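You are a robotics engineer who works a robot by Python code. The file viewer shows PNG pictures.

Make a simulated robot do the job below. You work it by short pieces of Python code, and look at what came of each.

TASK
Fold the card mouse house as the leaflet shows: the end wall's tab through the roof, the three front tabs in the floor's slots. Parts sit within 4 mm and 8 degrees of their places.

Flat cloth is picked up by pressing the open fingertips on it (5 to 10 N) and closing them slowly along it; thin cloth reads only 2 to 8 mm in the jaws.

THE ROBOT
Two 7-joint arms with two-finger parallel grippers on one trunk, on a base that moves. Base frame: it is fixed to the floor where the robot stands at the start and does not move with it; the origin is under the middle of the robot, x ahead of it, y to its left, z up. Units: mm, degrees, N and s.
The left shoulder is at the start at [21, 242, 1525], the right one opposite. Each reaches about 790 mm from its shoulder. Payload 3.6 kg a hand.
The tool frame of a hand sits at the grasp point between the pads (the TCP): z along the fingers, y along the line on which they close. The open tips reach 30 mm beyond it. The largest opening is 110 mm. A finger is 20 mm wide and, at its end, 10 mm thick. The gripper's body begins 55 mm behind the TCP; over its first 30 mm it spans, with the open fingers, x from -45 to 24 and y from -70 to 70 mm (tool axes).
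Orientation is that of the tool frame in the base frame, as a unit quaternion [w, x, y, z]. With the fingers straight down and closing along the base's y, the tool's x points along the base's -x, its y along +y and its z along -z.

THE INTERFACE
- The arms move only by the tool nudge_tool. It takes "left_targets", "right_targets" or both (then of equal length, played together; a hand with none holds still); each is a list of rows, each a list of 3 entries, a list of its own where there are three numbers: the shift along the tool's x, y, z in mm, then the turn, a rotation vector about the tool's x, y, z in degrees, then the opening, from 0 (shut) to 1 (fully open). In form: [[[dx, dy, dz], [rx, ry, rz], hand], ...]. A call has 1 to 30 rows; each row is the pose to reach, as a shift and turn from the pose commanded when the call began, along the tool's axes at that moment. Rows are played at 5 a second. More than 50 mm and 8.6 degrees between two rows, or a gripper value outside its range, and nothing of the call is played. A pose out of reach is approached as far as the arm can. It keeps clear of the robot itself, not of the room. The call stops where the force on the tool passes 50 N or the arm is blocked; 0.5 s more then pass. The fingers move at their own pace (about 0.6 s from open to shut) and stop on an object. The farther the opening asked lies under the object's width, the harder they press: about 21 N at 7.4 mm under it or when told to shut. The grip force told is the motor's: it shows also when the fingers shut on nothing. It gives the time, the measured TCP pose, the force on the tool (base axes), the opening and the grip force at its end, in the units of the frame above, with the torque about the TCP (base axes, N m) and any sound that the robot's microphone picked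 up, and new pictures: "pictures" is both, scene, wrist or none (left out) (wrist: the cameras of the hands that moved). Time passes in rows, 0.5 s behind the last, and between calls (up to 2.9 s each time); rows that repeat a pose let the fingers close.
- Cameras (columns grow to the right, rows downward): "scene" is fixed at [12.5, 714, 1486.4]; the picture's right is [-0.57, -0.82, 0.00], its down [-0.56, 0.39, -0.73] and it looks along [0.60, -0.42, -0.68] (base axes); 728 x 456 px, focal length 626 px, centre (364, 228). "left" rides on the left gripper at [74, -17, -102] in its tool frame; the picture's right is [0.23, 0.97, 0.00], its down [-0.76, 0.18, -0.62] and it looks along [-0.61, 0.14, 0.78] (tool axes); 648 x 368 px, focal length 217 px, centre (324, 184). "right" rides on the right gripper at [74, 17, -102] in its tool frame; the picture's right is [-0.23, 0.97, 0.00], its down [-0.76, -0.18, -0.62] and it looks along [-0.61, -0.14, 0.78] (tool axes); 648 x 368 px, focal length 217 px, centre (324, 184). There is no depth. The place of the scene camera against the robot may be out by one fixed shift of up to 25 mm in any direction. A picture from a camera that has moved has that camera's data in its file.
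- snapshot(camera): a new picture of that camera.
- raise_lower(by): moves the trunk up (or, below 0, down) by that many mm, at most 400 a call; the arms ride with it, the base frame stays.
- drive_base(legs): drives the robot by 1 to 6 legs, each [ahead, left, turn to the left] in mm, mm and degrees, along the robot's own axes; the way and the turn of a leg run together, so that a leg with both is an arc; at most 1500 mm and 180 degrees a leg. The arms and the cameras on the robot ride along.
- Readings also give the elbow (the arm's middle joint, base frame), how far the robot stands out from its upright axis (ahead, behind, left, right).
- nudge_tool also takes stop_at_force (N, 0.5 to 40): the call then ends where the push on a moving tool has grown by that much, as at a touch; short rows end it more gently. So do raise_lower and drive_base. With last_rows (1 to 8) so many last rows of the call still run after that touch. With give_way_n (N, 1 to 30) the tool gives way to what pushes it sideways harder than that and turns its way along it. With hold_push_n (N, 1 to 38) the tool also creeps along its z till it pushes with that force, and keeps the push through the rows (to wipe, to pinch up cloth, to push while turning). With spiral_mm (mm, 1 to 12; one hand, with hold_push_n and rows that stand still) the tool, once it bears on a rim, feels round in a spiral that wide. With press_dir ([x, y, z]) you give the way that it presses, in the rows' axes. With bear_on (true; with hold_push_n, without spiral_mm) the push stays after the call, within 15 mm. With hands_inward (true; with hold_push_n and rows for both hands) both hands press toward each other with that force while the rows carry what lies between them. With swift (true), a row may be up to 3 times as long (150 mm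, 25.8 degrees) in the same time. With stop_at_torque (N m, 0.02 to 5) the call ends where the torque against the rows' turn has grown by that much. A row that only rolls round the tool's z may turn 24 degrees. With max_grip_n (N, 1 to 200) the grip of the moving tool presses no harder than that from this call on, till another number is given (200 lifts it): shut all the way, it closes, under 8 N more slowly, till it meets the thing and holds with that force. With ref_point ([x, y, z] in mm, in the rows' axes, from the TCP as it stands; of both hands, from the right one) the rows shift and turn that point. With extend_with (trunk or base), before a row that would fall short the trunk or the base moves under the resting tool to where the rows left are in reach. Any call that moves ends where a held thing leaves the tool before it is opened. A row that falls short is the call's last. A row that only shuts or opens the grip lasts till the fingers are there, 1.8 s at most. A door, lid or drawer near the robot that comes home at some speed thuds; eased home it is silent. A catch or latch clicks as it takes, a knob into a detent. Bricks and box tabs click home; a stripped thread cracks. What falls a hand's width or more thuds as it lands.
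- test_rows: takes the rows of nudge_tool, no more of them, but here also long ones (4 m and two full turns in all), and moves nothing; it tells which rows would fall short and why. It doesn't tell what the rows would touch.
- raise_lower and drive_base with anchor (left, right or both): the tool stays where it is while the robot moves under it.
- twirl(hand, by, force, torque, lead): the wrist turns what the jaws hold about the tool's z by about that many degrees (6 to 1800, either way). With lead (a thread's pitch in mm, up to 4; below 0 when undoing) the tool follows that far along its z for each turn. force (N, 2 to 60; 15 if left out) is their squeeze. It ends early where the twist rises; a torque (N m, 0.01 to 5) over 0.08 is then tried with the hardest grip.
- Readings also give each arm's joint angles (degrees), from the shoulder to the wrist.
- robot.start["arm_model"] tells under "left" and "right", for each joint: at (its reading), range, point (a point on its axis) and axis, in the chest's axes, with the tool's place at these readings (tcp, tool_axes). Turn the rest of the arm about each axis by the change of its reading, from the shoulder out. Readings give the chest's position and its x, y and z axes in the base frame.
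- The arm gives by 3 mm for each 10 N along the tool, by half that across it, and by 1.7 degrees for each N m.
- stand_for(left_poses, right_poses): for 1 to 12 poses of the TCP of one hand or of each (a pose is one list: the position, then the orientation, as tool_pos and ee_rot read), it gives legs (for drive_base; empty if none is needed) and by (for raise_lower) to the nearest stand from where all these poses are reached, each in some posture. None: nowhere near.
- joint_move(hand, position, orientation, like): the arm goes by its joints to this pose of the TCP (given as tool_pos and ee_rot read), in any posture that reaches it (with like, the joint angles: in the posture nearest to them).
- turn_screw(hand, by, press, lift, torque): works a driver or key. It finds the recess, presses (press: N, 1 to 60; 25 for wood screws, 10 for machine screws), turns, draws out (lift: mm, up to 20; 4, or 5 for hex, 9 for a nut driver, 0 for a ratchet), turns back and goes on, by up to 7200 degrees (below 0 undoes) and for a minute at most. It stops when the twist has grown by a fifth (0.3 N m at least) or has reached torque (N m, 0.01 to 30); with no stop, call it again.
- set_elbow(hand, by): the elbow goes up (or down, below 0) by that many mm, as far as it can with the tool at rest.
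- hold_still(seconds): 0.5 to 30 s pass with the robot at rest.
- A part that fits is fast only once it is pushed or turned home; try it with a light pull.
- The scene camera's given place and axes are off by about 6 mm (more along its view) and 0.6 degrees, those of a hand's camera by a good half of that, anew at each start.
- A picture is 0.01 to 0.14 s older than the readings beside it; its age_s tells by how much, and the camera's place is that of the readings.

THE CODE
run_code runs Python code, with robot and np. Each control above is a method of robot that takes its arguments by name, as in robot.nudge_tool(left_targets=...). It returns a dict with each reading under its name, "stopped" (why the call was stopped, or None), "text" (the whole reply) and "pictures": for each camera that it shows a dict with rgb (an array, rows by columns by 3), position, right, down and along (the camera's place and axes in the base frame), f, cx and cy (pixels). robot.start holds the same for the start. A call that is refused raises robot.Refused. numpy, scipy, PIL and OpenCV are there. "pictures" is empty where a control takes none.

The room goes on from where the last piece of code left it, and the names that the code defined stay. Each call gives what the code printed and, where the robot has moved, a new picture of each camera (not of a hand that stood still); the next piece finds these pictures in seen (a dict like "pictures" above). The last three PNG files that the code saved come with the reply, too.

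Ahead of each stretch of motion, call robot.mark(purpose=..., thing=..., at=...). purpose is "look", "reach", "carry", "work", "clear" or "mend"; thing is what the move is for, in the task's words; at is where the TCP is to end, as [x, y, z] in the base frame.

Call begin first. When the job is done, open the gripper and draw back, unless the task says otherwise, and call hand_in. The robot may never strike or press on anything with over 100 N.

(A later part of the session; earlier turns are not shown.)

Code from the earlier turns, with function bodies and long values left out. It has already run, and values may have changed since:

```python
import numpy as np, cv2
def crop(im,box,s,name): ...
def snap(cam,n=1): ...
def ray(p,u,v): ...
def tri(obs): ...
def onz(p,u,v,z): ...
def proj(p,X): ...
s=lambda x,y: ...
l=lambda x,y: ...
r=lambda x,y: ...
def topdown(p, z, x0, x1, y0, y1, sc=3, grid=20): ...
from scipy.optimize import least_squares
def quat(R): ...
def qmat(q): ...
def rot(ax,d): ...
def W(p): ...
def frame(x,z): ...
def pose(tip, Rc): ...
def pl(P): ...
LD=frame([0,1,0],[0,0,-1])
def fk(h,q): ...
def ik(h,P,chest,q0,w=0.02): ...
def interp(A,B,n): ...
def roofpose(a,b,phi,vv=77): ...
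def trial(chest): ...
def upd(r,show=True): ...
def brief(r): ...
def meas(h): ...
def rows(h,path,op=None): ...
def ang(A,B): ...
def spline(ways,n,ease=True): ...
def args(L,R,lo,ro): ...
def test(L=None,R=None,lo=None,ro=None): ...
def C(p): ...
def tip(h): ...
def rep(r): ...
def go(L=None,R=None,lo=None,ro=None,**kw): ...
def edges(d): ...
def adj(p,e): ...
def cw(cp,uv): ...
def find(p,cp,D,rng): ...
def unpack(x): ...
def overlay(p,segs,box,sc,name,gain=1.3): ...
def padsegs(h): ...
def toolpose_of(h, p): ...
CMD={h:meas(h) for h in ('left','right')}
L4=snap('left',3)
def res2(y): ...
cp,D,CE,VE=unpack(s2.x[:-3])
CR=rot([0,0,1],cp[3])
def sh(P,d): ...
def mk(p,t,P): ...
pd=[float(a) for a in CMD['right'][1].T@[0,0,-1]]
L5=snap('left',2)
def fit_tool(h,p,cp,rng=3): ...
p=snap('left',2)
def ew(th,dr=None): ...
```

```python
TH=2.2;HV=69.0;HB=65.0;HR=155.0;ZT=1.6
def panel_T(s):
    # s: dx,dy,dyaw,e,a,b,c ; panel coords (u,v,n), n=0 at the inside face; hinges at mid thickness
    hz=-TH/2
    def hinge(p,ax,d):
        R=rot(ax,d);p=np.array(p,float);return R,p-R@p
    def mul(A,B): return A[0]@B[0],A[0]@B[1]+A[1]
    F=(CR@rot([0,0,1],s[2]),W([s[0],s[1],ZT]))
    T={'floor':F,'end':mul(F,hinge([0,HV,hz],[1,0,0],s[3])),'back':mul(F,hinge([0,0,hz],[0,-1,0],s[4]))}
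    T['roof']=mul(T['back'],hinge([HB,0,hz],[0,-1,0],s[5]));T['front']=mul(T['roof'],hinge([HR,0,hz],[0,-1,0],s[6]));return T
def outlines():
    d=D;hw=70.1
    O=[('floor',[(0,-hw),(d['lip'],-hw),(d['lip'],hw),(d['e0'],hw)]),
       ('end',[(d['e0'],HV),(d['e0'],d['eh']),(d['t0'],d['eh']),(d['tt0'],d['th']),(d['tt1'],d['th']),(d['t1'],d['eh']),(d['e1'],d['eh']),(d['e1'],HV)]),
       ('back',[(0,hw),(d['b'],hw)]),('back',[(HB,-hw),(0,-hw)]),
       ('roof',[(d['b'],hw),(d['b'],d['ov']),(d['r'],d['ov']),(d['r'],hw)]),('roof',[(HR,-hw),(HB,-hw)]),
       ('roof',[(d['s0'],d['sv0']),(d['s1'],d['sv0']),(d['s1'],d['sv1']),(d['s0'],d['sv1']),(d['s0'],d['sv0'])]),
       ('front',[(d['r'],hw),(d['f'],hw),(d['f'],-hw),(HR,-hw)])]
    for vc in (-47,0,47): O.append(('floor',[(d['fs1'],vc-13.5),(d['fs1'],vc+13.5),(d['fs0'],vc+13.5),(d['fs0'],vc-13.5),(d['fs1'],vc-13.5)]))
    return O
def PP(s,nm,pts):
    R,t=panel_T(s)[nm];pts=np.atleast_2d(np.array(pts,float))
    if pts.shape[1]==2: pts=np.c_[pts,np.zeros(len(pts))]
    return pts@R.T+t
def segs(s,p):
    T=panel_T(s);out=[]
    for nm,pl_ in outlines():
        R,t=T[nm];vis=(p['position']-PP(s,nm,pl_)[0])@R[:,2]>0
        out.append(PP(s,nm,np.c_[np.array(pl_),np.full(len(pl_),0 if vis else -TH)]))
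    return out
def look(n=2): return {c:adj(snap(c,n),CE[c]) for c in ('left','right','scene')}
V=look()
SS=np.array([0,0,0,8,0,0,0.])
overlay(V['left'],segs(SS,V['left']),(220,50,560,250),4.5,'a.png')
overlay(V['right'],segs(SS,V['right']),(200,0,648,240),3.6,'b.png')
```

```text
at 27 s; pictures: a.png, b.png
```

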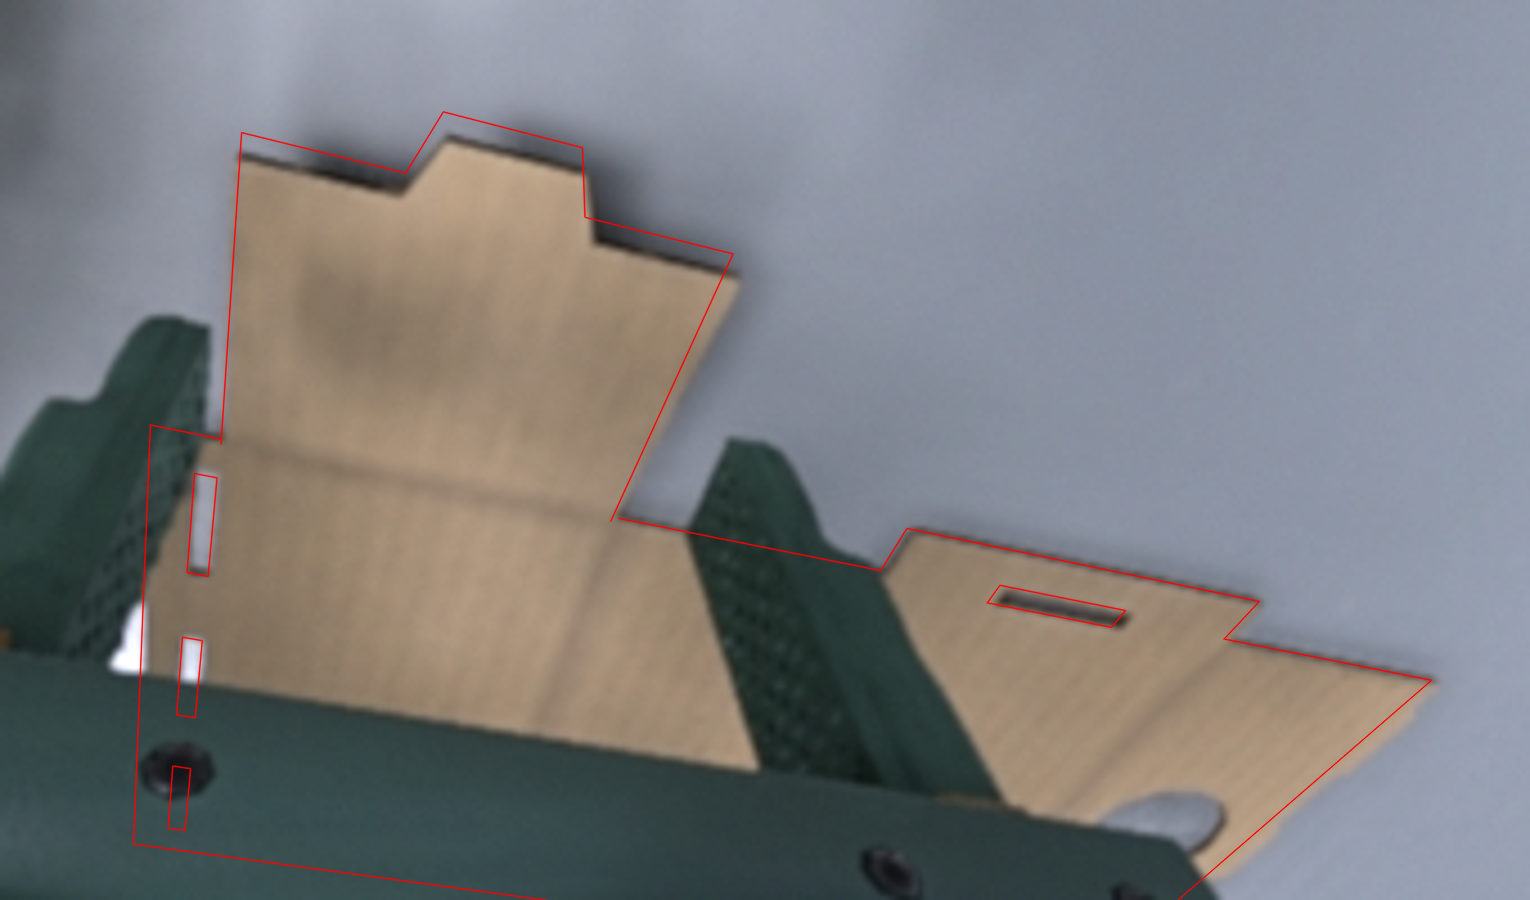

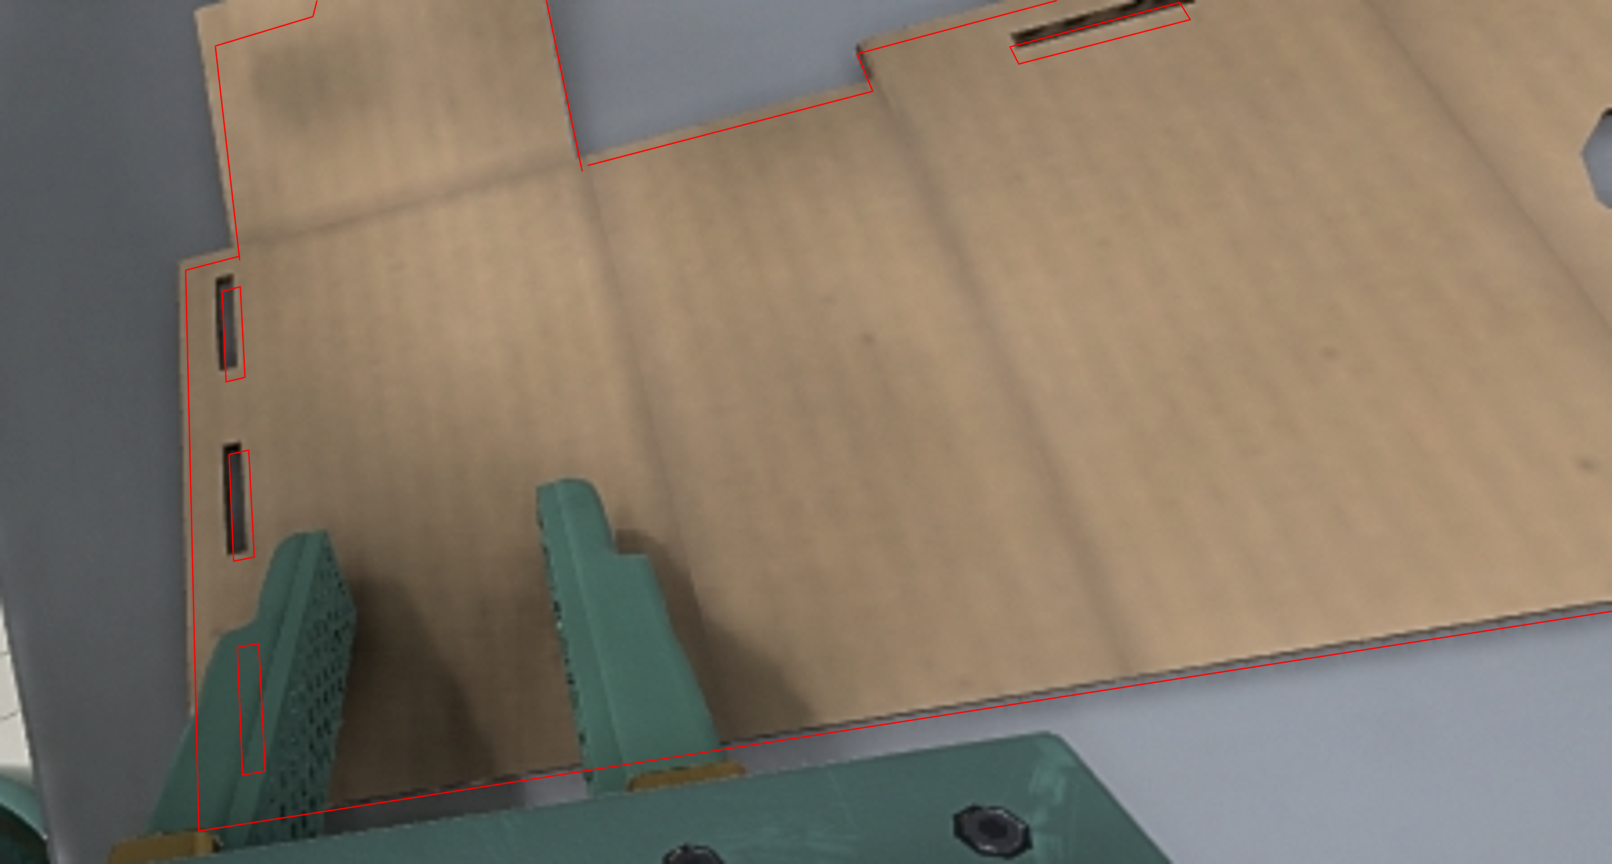

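```python
def fitpts(V,obs,s0,free,sig={'left':[1,1,1,.3,.3,.3],'right':[2,2,2,1,1,1],'scene':[.3,.3,.3,.03,.03,.03]}):
    cams=sorted({o[0] for o in obs})
    def un(x):
        s=np.array(s0,float);s[free]=x[:len(free)];return s,dict(zip(cams,x[len(free):].reshape(-1,6)))
    def f(x):
        s,e=un(x)
        return np.concatenate([(proj(adj(V[c],e[c]),PP(s,nm,pt)[0])-uv)/.5 for c,nm,pt,uv in obs]+[e[c]/sig[c] for c in cams])
    r=least_squares(f,np.r_[np.array(s0,float)[free],np.zeros(6*len(cams))]);s,e=un(r.x)
    print('state',s,'sd',np.sqrt(np.diag(np.linalg.inv(r.jac.T@r.jac)))[:len(free)],'maxres px',np.abs(r.fun[:2*len(obs)]).max().round(1)/2,e)
    return s,{c:adj(V[c],e.get(c,np.zeros(6))) for c in V}
a=lambda x,y:np.array([x,y])/4.5+[220,50]
b=lambda x,y:np.array([x,y])/3.6+[200,0]
d=D
SS,V2=fitpts(V,[('left','end',(d['e0'],d['eh']),a(238,161)),('left','end',(d['e1'],d['eh']),a(741,281)),('left','end',(d['tt0'],d['th']),a(447,142)),('left','end',(d['tt1'],d['th']),a(587,177)),
 ('left','roof',(d['r'],d['ov']),a(1259,601)),('left','roof',(d['b'],d['ov']),a(908,529)),('left','floor',(d['e1'],70.1),a(615,518)),('left','floor',(d['e0'],70.1),a(221,440)),
 ('right','end',(d['e0'],d['eh']),b(194,11)),('right','floor',(d['lip'],70.1),b(179,262)),('right','roof',(d['b'],d['ov']),b(860,44)),('right','floor',(d['e1'],70.1),b(581,157)),('right','floor',(HB,-70.1),b(1134,675))],SS,[3])
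```

```text
state [ 0.   0.   0.  14.8  0.   0.   0. ] sd [0.4] maxres px 0.9 {'left': array([-0.86, -0.33, -0.58,  0.01,  0.05,  0.06]), 'right': array([-1.14,  0.61,  1.22, -0.17,  0.33,  0.28])}
at 27 s; pictures: none, as the robot has not moved
```

```python
CMD['left']=(meas('left')[0],CR@LD)
P1=pose([-44.2,132,2.5],LD)
mk('mend','end wall',P1)
pa=spline([CMD['left'],pose([-44.2,126,30],LD),P1],6)
go(L=pa+[P1]*3,lo=[.89]*6+[.68]*3,max_grip_n=6)
V=look(1);overlay(V['left'],segs(SS,V['left']),(220,50,560,250),4.5,'a.png')
```

```text
>> left joints allow a turn about the tool's z of: [160.0, -180.0]
left tip [-44.09 131.68   3.2 ] F [ 0.53 -0.24  0.6 ] M [-0.01  0.03  0.05] w 84.5 5.8 err [ 0.11 -0.41  0.7 ] 0.3 
    q [  42.   36.  -59.  100.   84. -111.  -10.] elb [ 360.  340. 1038.]
right tip [-44.04 -27.62  10.16] F [-0.37  0.56 14.1 ] M [0.27 0.04 0.02] w 38.0 0.0 err [ 2.25 -0.82  2.  ] 1.4 
    q [ 26.  24. -53.  92.  86. -51. 139.] elb [ 311. -412.  977.]
at 30 s; pictures: scene, left, a.png
```

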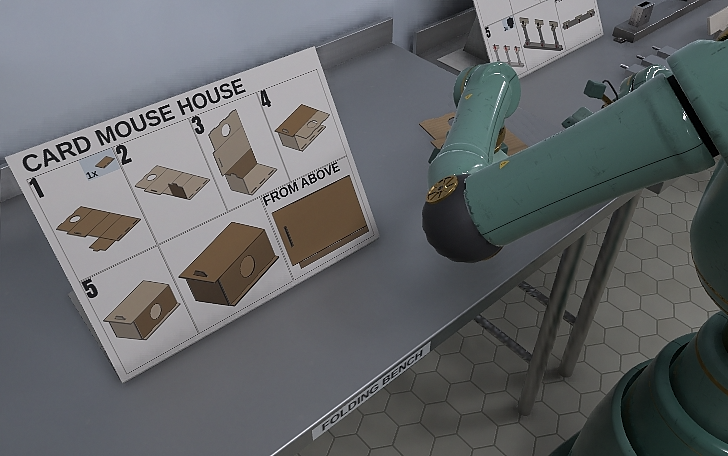

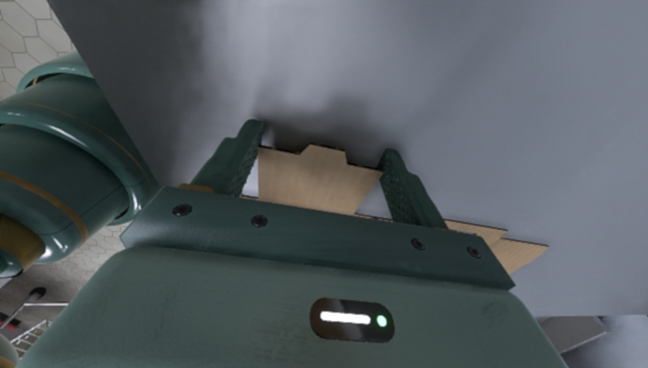

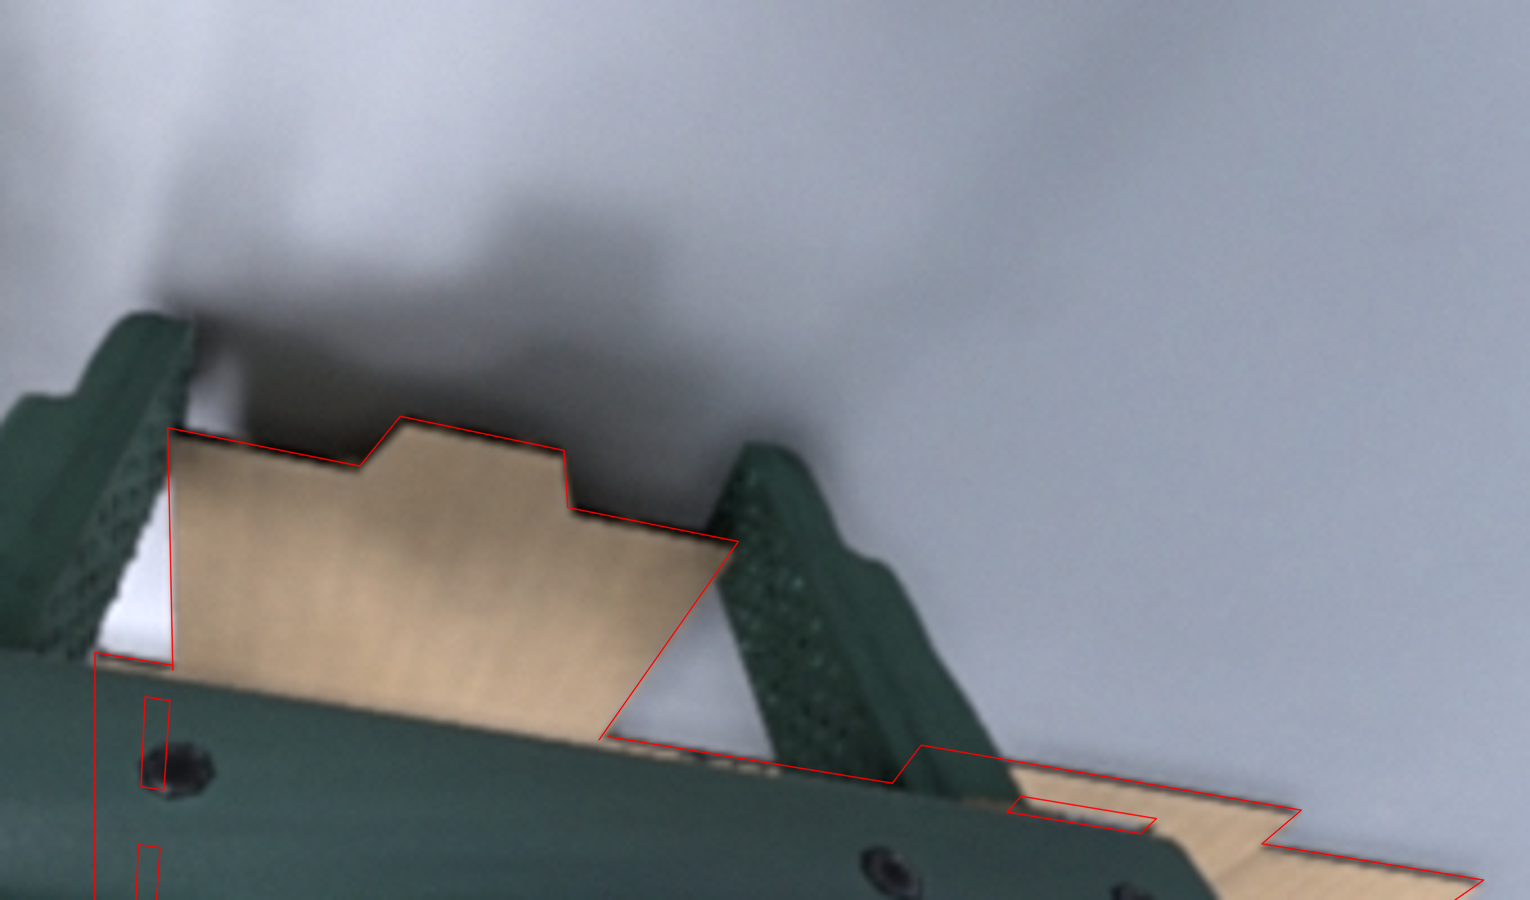

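```python
def ew(th,r=None):
    if r is None: r=np.interp(th,[15,60,100],[64.2,63.4,63])
    t=np.radians(th);return pose([-44.2,69+r*np.cos(t)+1,.5+r*np.sin(t)-14.3],LD)
pa=[ew(t) for t in (17,22,30,39,48,57,66,75,84,93,100,105,108,108,108)]
t_=robot.test_rows(**args(pa,None,None,None))['text'];print(t_)
if t_.startswith('every'):
    mk('work','end wall',pa[-1]);go(L=pa)
    V=look(1);SS[3]=108
    overlay(V['left'],segs(SS,V['left']),(220,50,560,250),4.5,'a.png');overlay(V['right'],segs(SS,V['right']),(200,0,648,240),3.6,'b.png')
```

```text
every row is in reach
>> left joints allow a turn about the tool's z of: [180.0, -160.0]
left tip [-43.69  50.53  45.9 ] F [-1.07  2.89 -2.  ] M [ 0.12  0.02 -0.02] w 84.4 5.9 err [ 0.47 -0.13 -0.22] 0.3 
    q [  49.   27.  -65.  103.   92. -122.    9.] elb [ 398.  298. 1044.]
right tip [-44.1  -27.44  10.22] F [ 0.11 -0.09 15.6 ] M [0.27 0.02 0.02] w 38.1 0.0 err [ 2.22 -0.62  2.1 ] 1.3 
    q [ 26.  24. -53.  92.  86. -51. 140.] elb [ 311. -412.  977.]
at 33 s; pictures: scene, left, a.png, b.png
```

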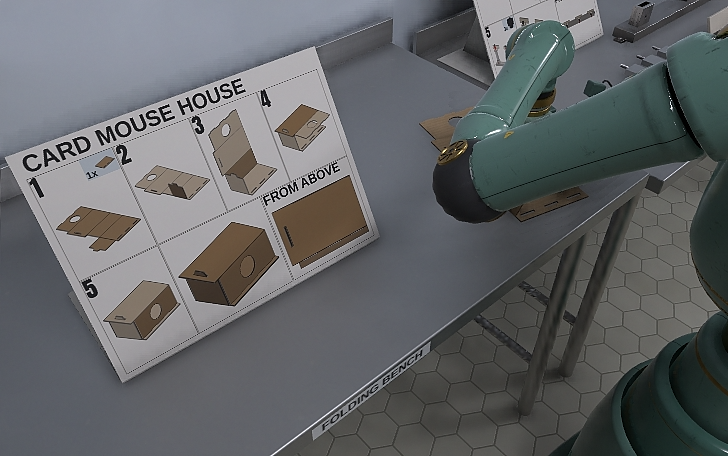

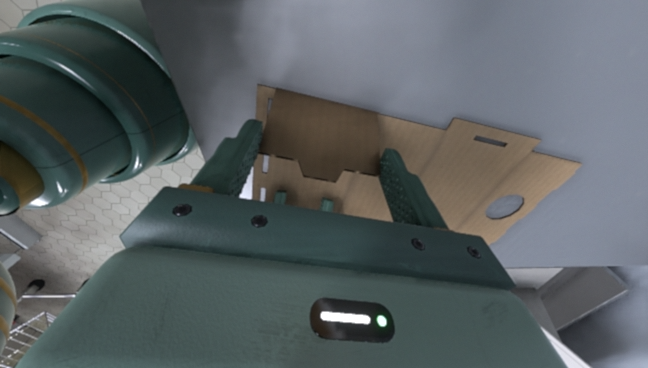

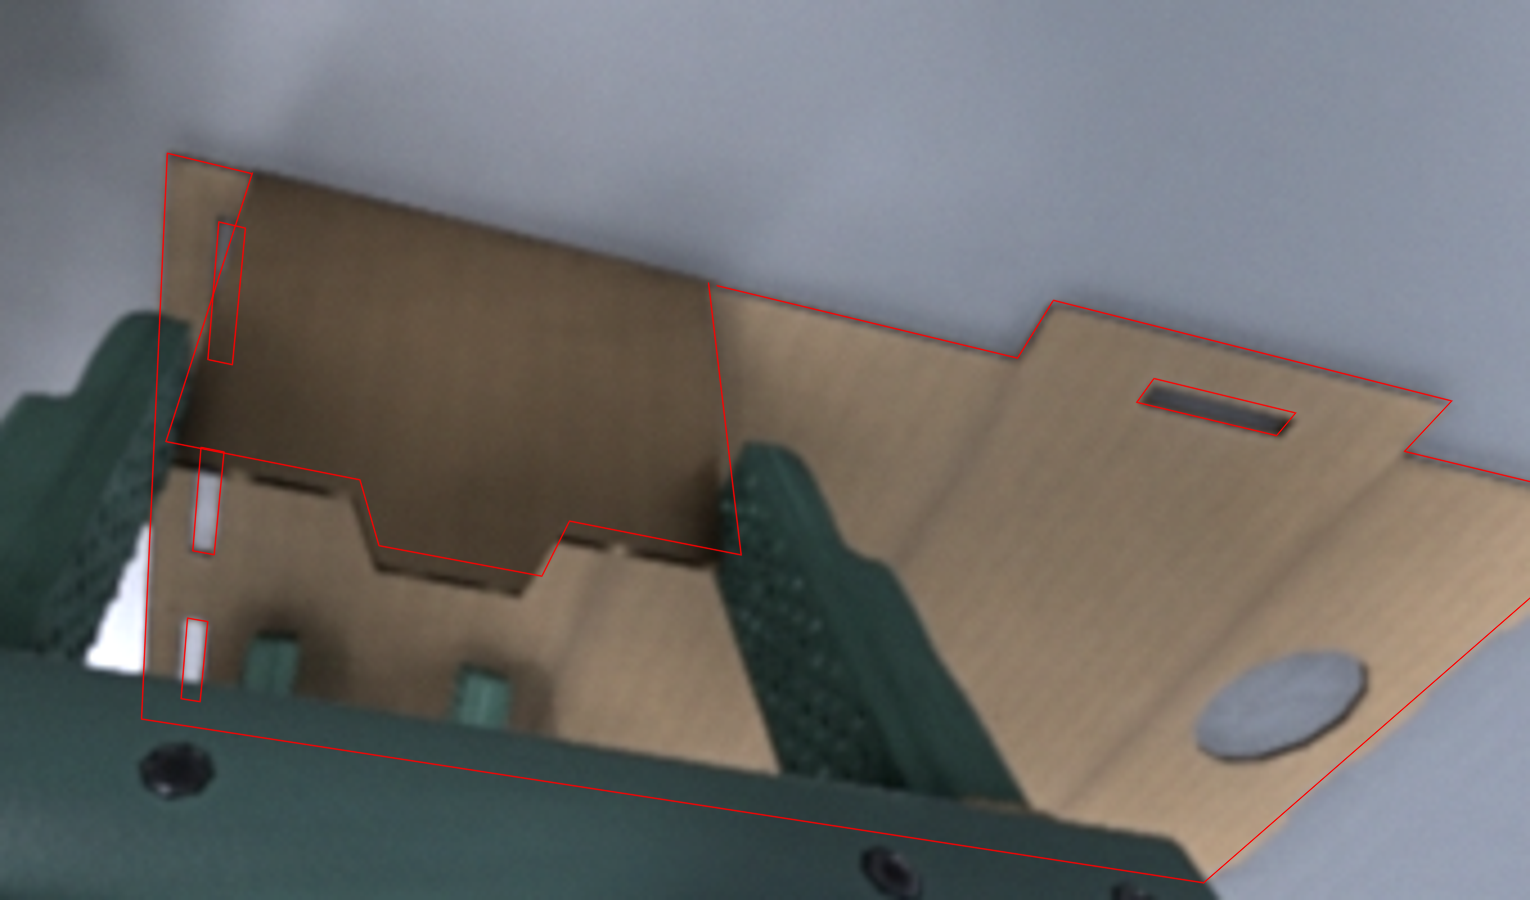

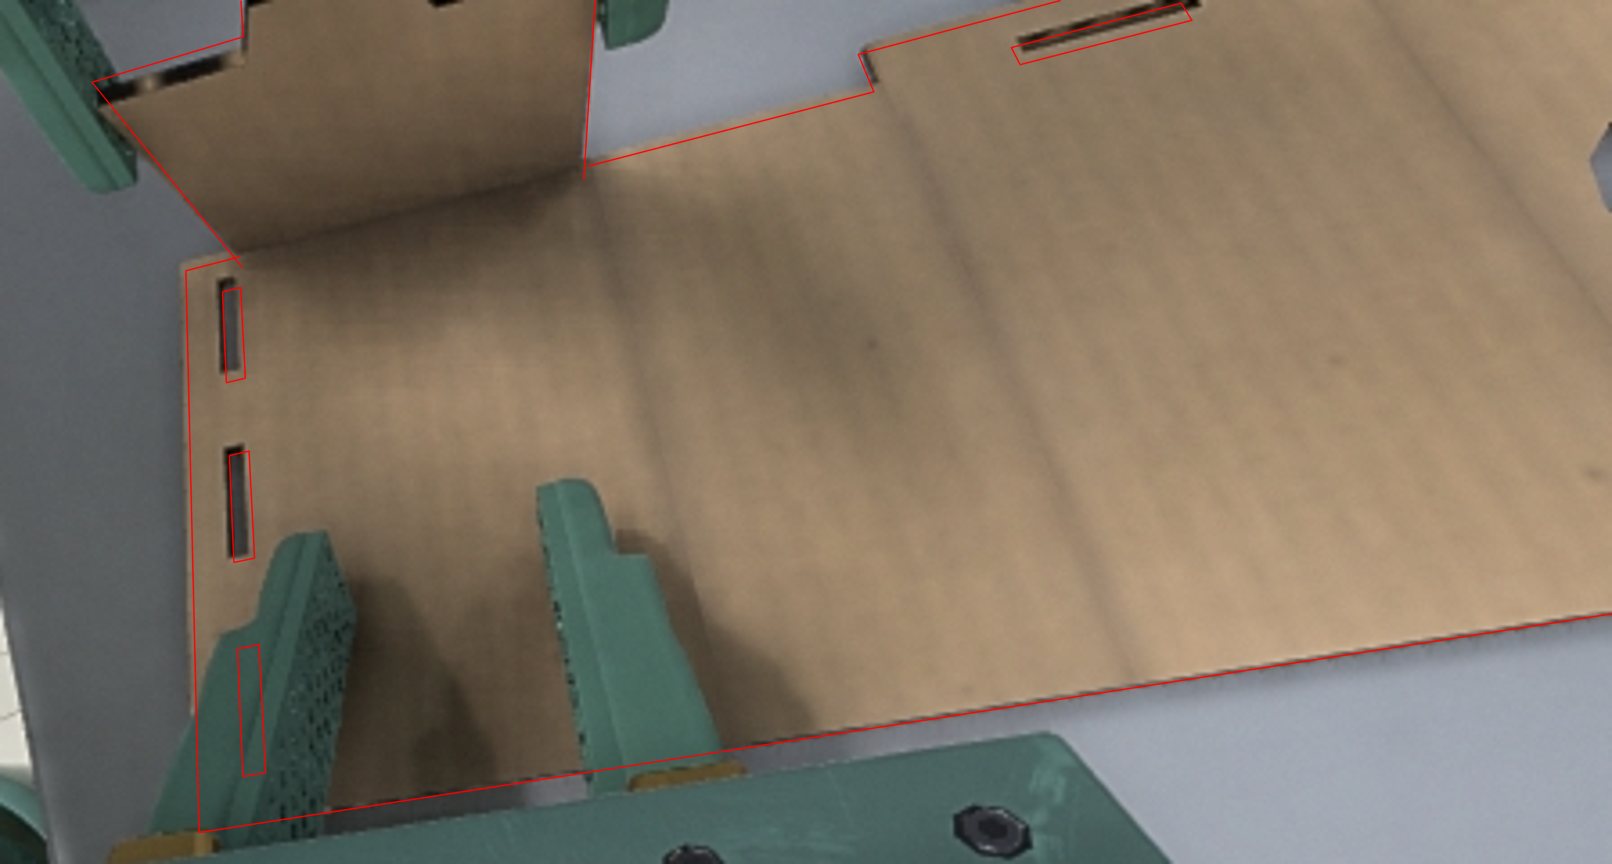

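```python
o=-TH
s_,V2=fitpts(V,[('left','end',(d['e0'],d['eh'],o),a(170,452)),('left','end',(d['e1'],d['eh'],o),a(722,561)),('left','end',(d['tt0'],d['th'],o),a(375,563)),('left','end',(d['tt1'],d['th'],o),a(527,590)),
 ('left','roof',(d['r'],d['ov']),a(1449,403)),('left','roof',(d['b'],d['ov']),a(1053,303)),('left','floor',(d['lip'],70.1),a(168,156)),('left','floor',(d['e0'],70.1),a(250,175)),
 ('right','end',(d['e0'],d['eh']),b(100,108)),('right','end',(d['t0'],d['eh']),b(246,63)),('right','floor',(d['lip'],70.1),b(180,265)),('right','roof',(d['b'],d['ov']),b(865,47)),('right','floor',(d['e1'],70.1),b(585,160)),('right','floor',(HB,-70.1),b(1139,683))],SS,[3])
mk('work','end wall',ew(87))
go(L=[ew(t,62.6) for t in (105,98,91,87,87,87)])
mk('clear','end wall',ew(87))
go(L=[CMD['left']],lo=.9)
V=look(2);SS[3]=90
overlay(V['left'],segs(SS,V['left']),(220,50,560,250),4.5,'a.png');overlay(V['right'],segs(SS,V['right']),(200,0,648,240),3.6,'b.png')
```

```text
state [  0.     0.     0.   112.04   0.     0.     0.  ] sd [0.3] maxres px 1.45 {'left': array([ 0.69,  1.46, -1.08,  0.27, -0.18, -0.16]), 'right': array([-1.4 , -1.63,  0.32, -0.6 ,  0.09,  0.39])}
>> left joints allow a turn about the tool's z of: [180.0, -160.0]
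left tip [-44.    72.43  49.9 ] F [3.6  0.25 2.3 ] M [-0.06  0.06 -0.02] w 84.4 6.1 err [ 0.11 -0.85  1.19] 0.3 
    q [  49.   31.  -63.  105.   93. -121.    6.] elb [ 395.  315. 1049.]
right tip [-44.14 -27.63  10.16] F [-0.06  0.5  14.9 ] M [ 0.29  0.05 -0.01] w 38.2 0.2 err [ 2.15 -0.83  2.  ] 1.4 
    q [ 26.  24. -53.  92.  86. -51. 140.] elb [ 311. -412.  977.]
>> left joints allow a turn about the tool's z of: [180.0, -160.0]
left tip [-44.54  72.67  49.5 ] F [ 0.6   0.08 -0.9 ] M [-0.02  0.01  0.  ] w 99.3 0.0 err [-0.42 -0.61  0.79] 0.3 
    q [  48.   31.  -63.  105.   93. -121.    6.] elb [ 392.  316. 1048.]
right tip [-44.15 -27.53  10.16] F [-0.17  0.58 14.4 ] M [0.3  0.08 0.  ] w 38.1 0.1 err [ 2.13 -0.73  2.  ] 1.4 
    q [ 26.  24. -53.  92.  86. -51. 140.] elb [ 311. -412.  977.]
at 35 s; pictures: scene, left, a.png, b.png
```

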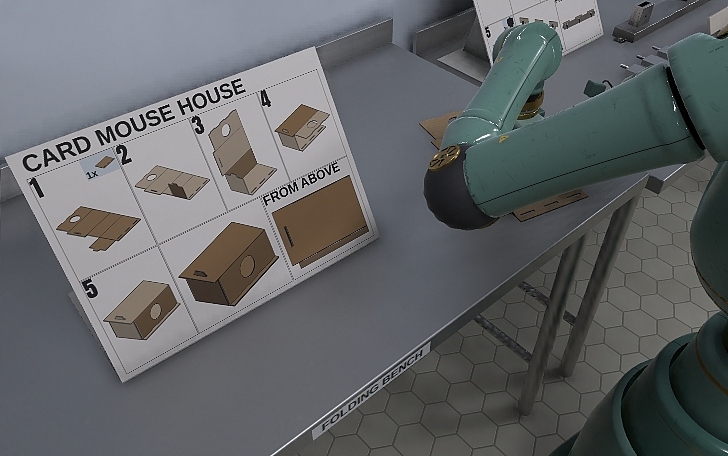

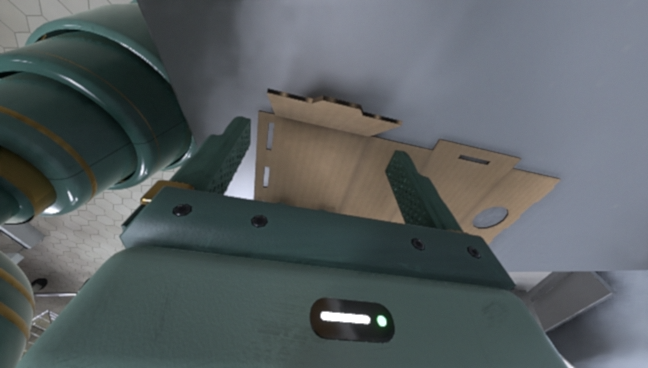

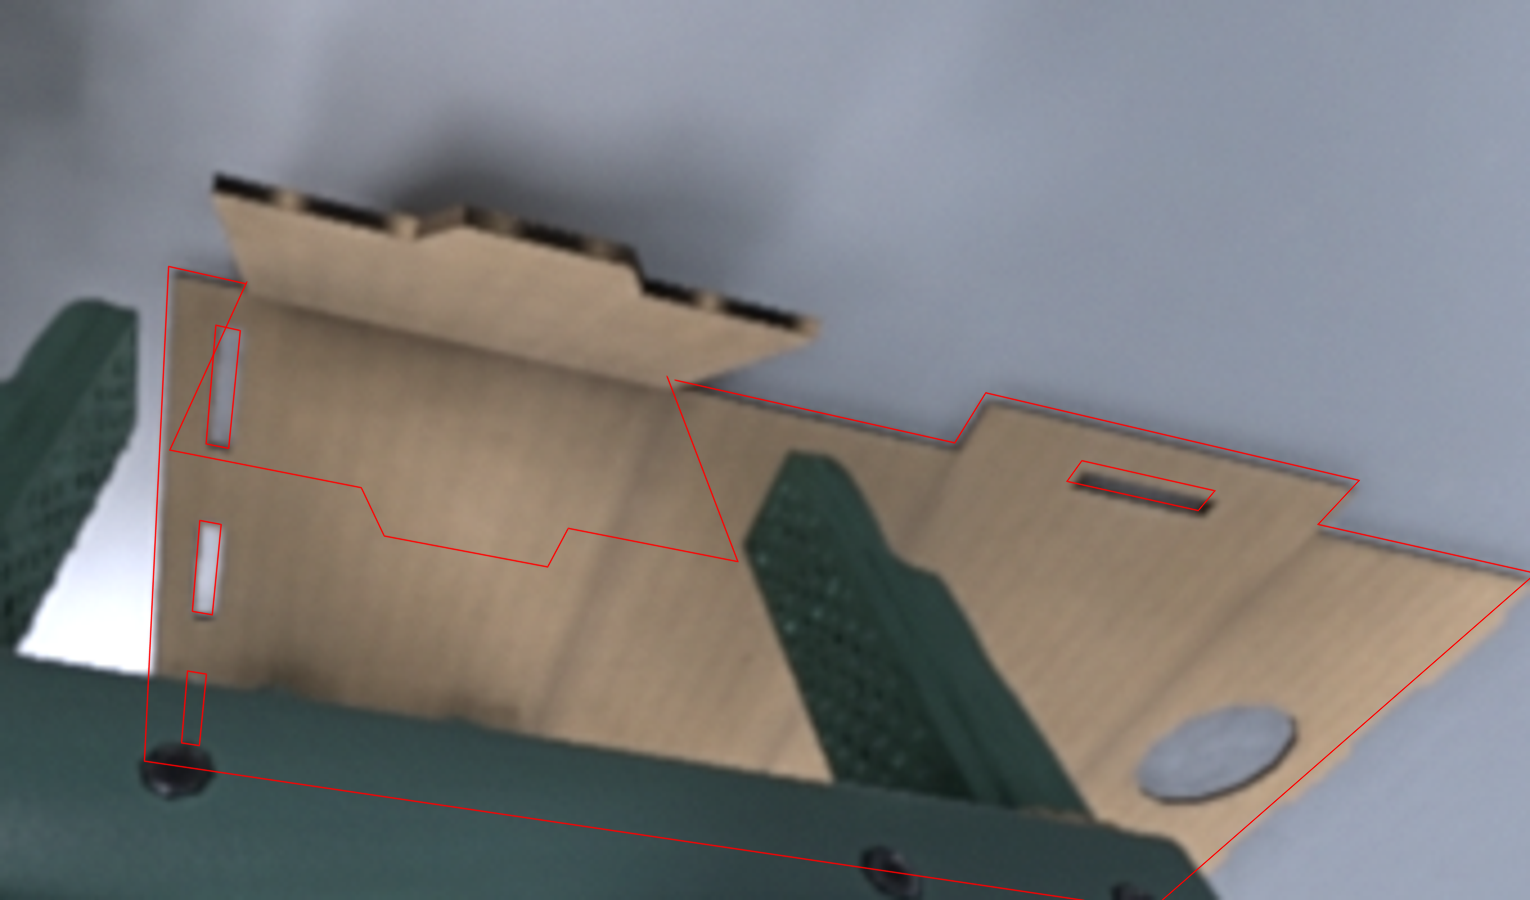

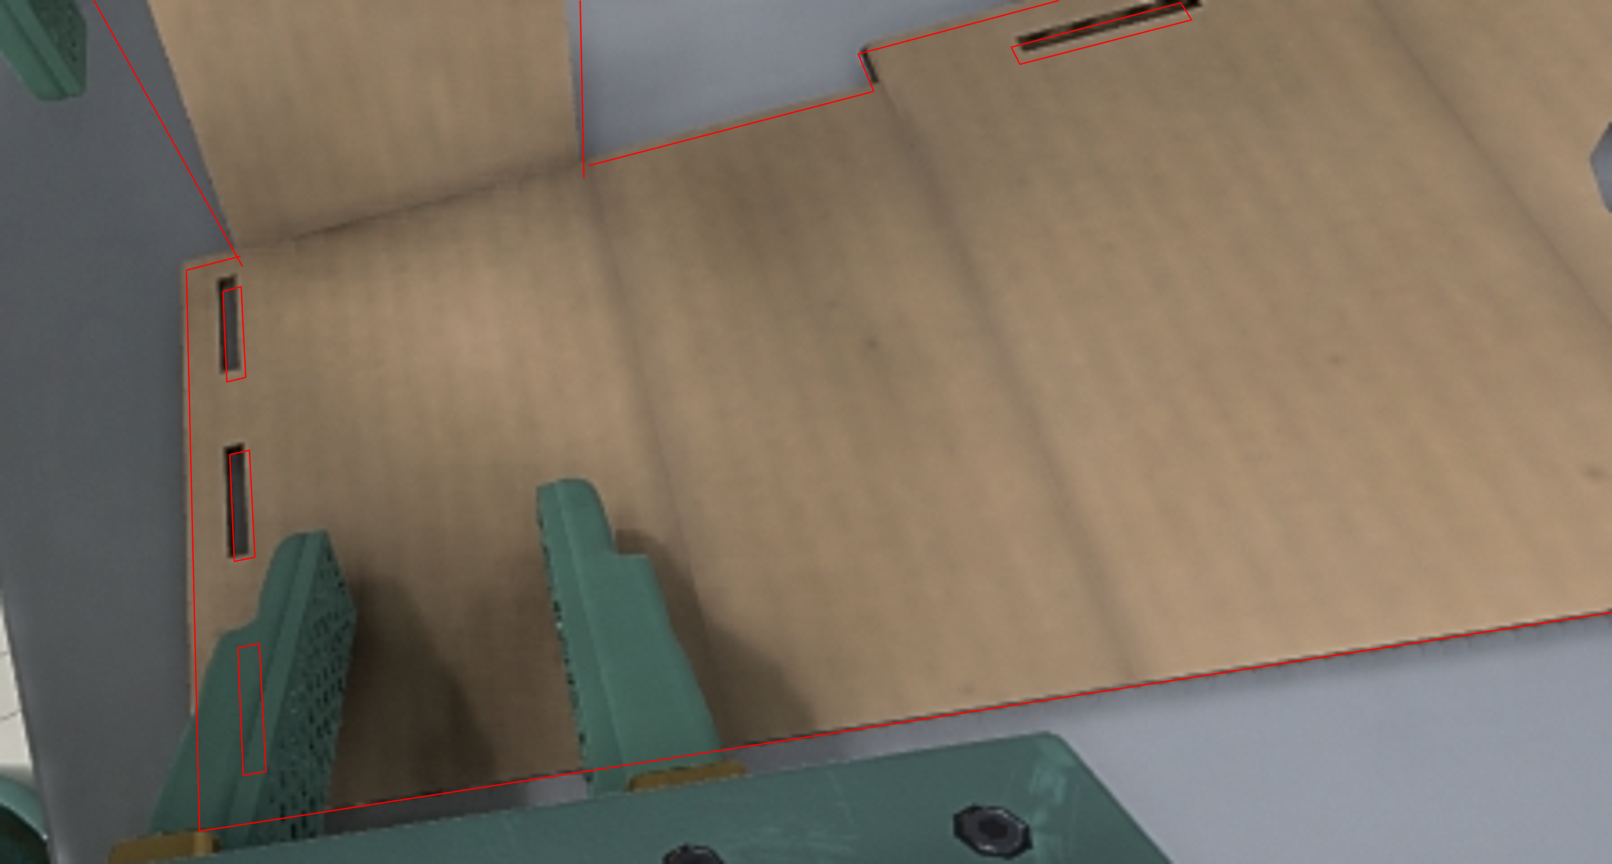

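```python
SS,V2=fitpts(V,[('left','end',(d['e0'],d['eh']),a(211,192)),('left','end',(d['e1'],d['eh']),a(812,339)),('left','end',(d['tt0'],d['th']),a(460,224)),('left','end',(d['tt1'],d['th']),a(630,266)),
 ('left','roof',(d['r'],d['ov']),a(1360,492)),('left','roof',(d['b'],d['ov']),a(990,404)),('left','floor',(d['lip'],70.1),a(174,277)),('left','floor',(d['e0'],70.1),a(250,292)),('left','floor',(d['e1'],70.1),a(672,390))],SS,[3])
overlay(V2['left'],segs(SS,V2['left'])+[PP(SS,'end',[(d['e0'],d['eh'],-3),(d['e1'],d['eh'],-3)])],(250,70,420,160),9,'a.png')
```

```text
state [ 0.    0.    0.   55.76  0.    0.    0.  ] sd [0.27] maxres px 1.4 {'left': array([ 0.14, -0.53, -1.29,  0.32, -0.22, -0.25])}
at 35 s; pictures: a.png
```

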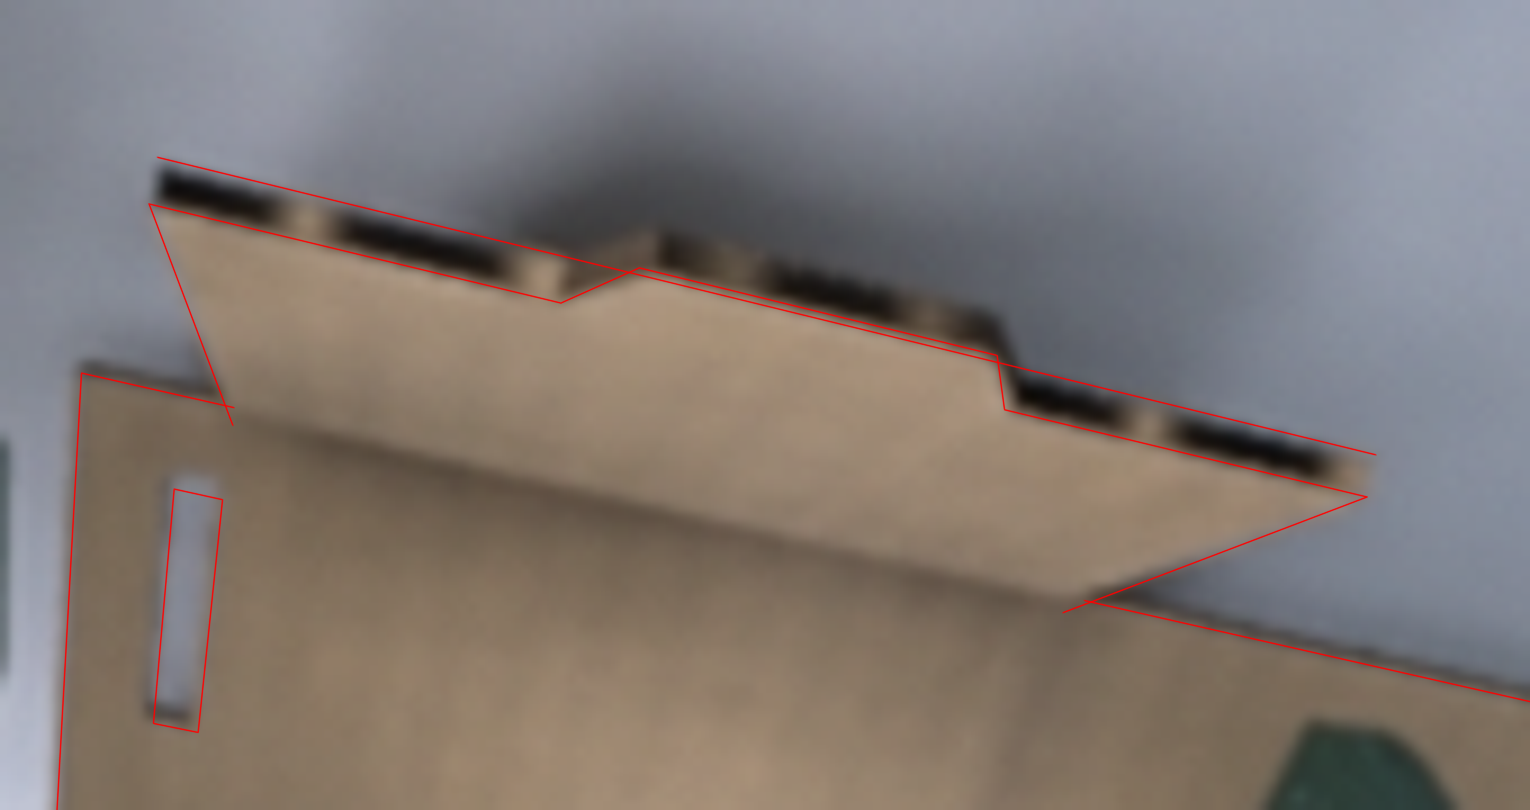

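```python
TH=2.5;ZT=1.8
P1=pose([110,83,8],LD)
pa=spline([CMD['left'],pose([20,74,50],LD),pose([85,80,40],LD),P1],10)
t_=robot.test_rows(**args(pa,None,.97,None))['text'];print(t_)
if t_.startswith('every'):
    mk('reach','roof overhang (to lift the back wall)',P1);go(L=pa,lo=.97)
    p=snap('left',2);V=look(1)
    overlay(V['left'],segs(SS,V['left']),(120,80,460,260),4.5,'a.png')
```

```text
every row is in reach
>> left joints allow a turn about the tool's z of: [140.0, -210.0]
left tip [109.1   82.16   6.6 ] F [-0.72  0.11  0.  ] M [-0.01 -0.   -0.02] w 106.4 0.1 err [-0.9  -0.84 -1.4 ] 0.2 
    q [  60.    9.  -58.   50.   80. -102.  -32.] elb [ 456.  202. 1076.]
right tip [-44.04 -27.62  10.16] F [-0.04  0.3  15.2 ] M [ 0.26  0.05 -0.01] w 38.0 0.0 err [ 2.25 -0.82  2.  ] 1.4 
    q [ 26.  24. -53.  92.  86. -51. 140.] elb [ 311. -412.  977.]
at 37 s; pictures: scene, left, a.png
```

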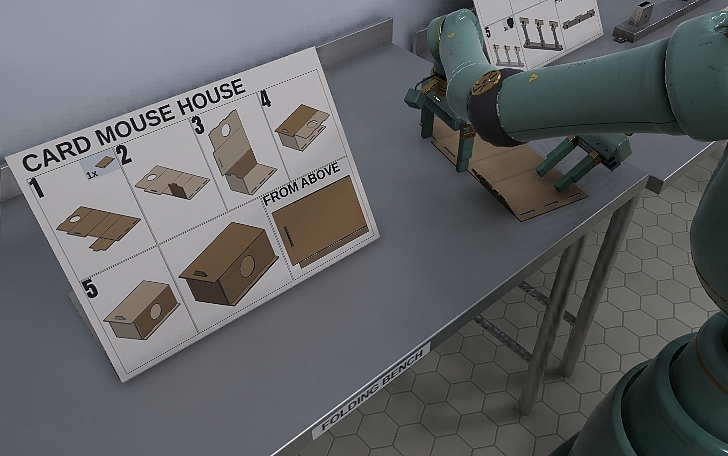

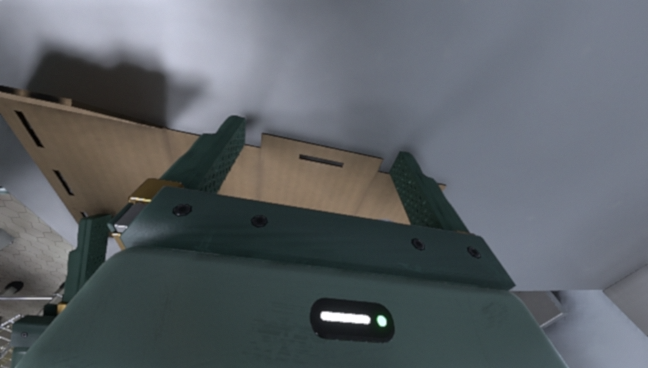

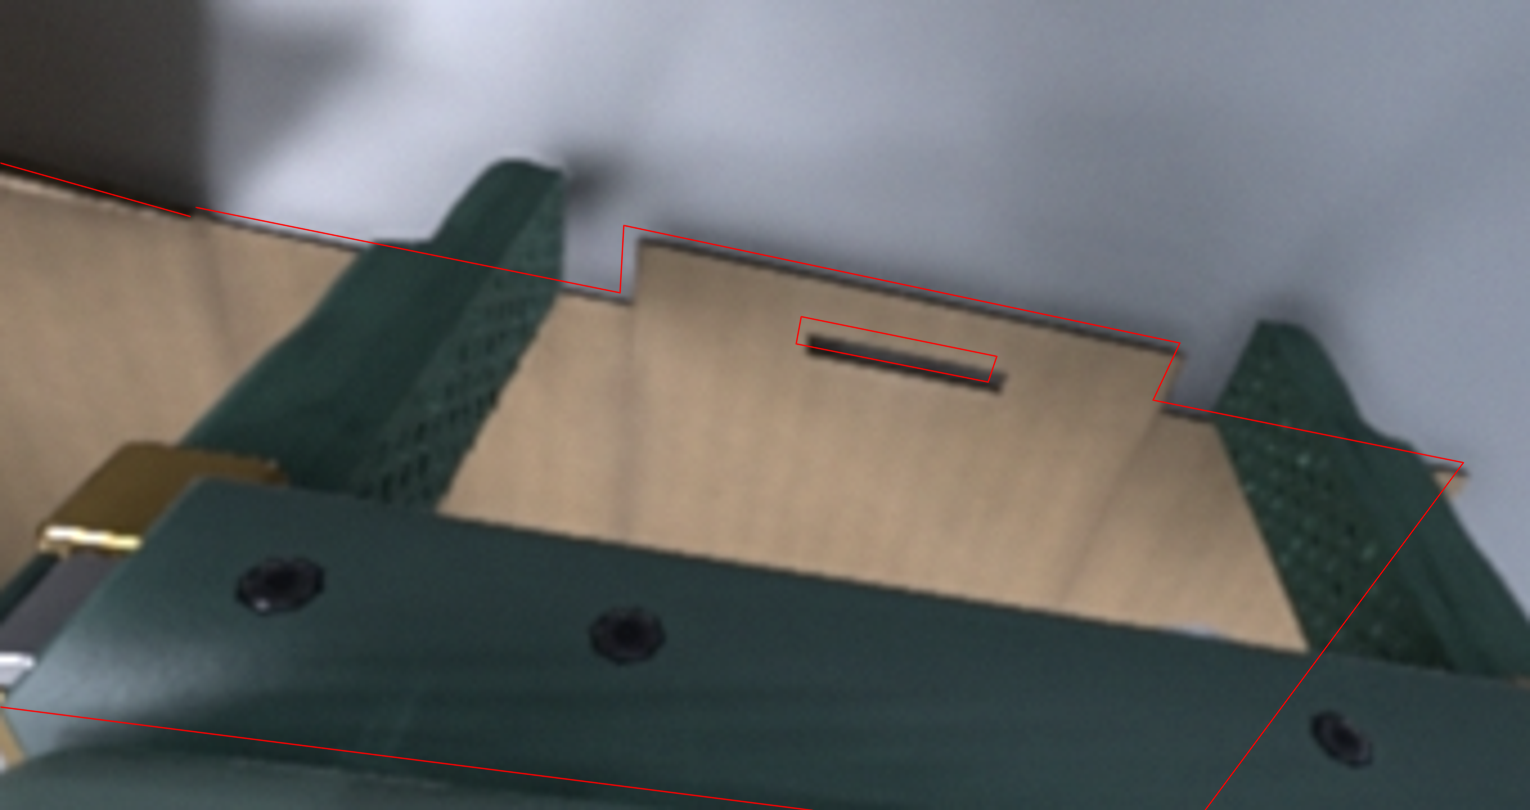

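```python
print(fit_tool('left',p,cp,5)); t,R=toolpose_of('left',p);print(C(t+30*R[:,2]))
overlay(V['scene'],segs(SS,V['scene']),(400,80,640,240),6,'a.png')
overlay(V['left'],segs(SS,V['left']),(0,50,260,230),5,'b.png')
```

```text
(array([108.78,  83.83,   5.89]), array([-1.48,  1.26, -1.86]), 40)
[110.41  82.77   7.76]
at 37 s; pictures: a.png, b.png
```

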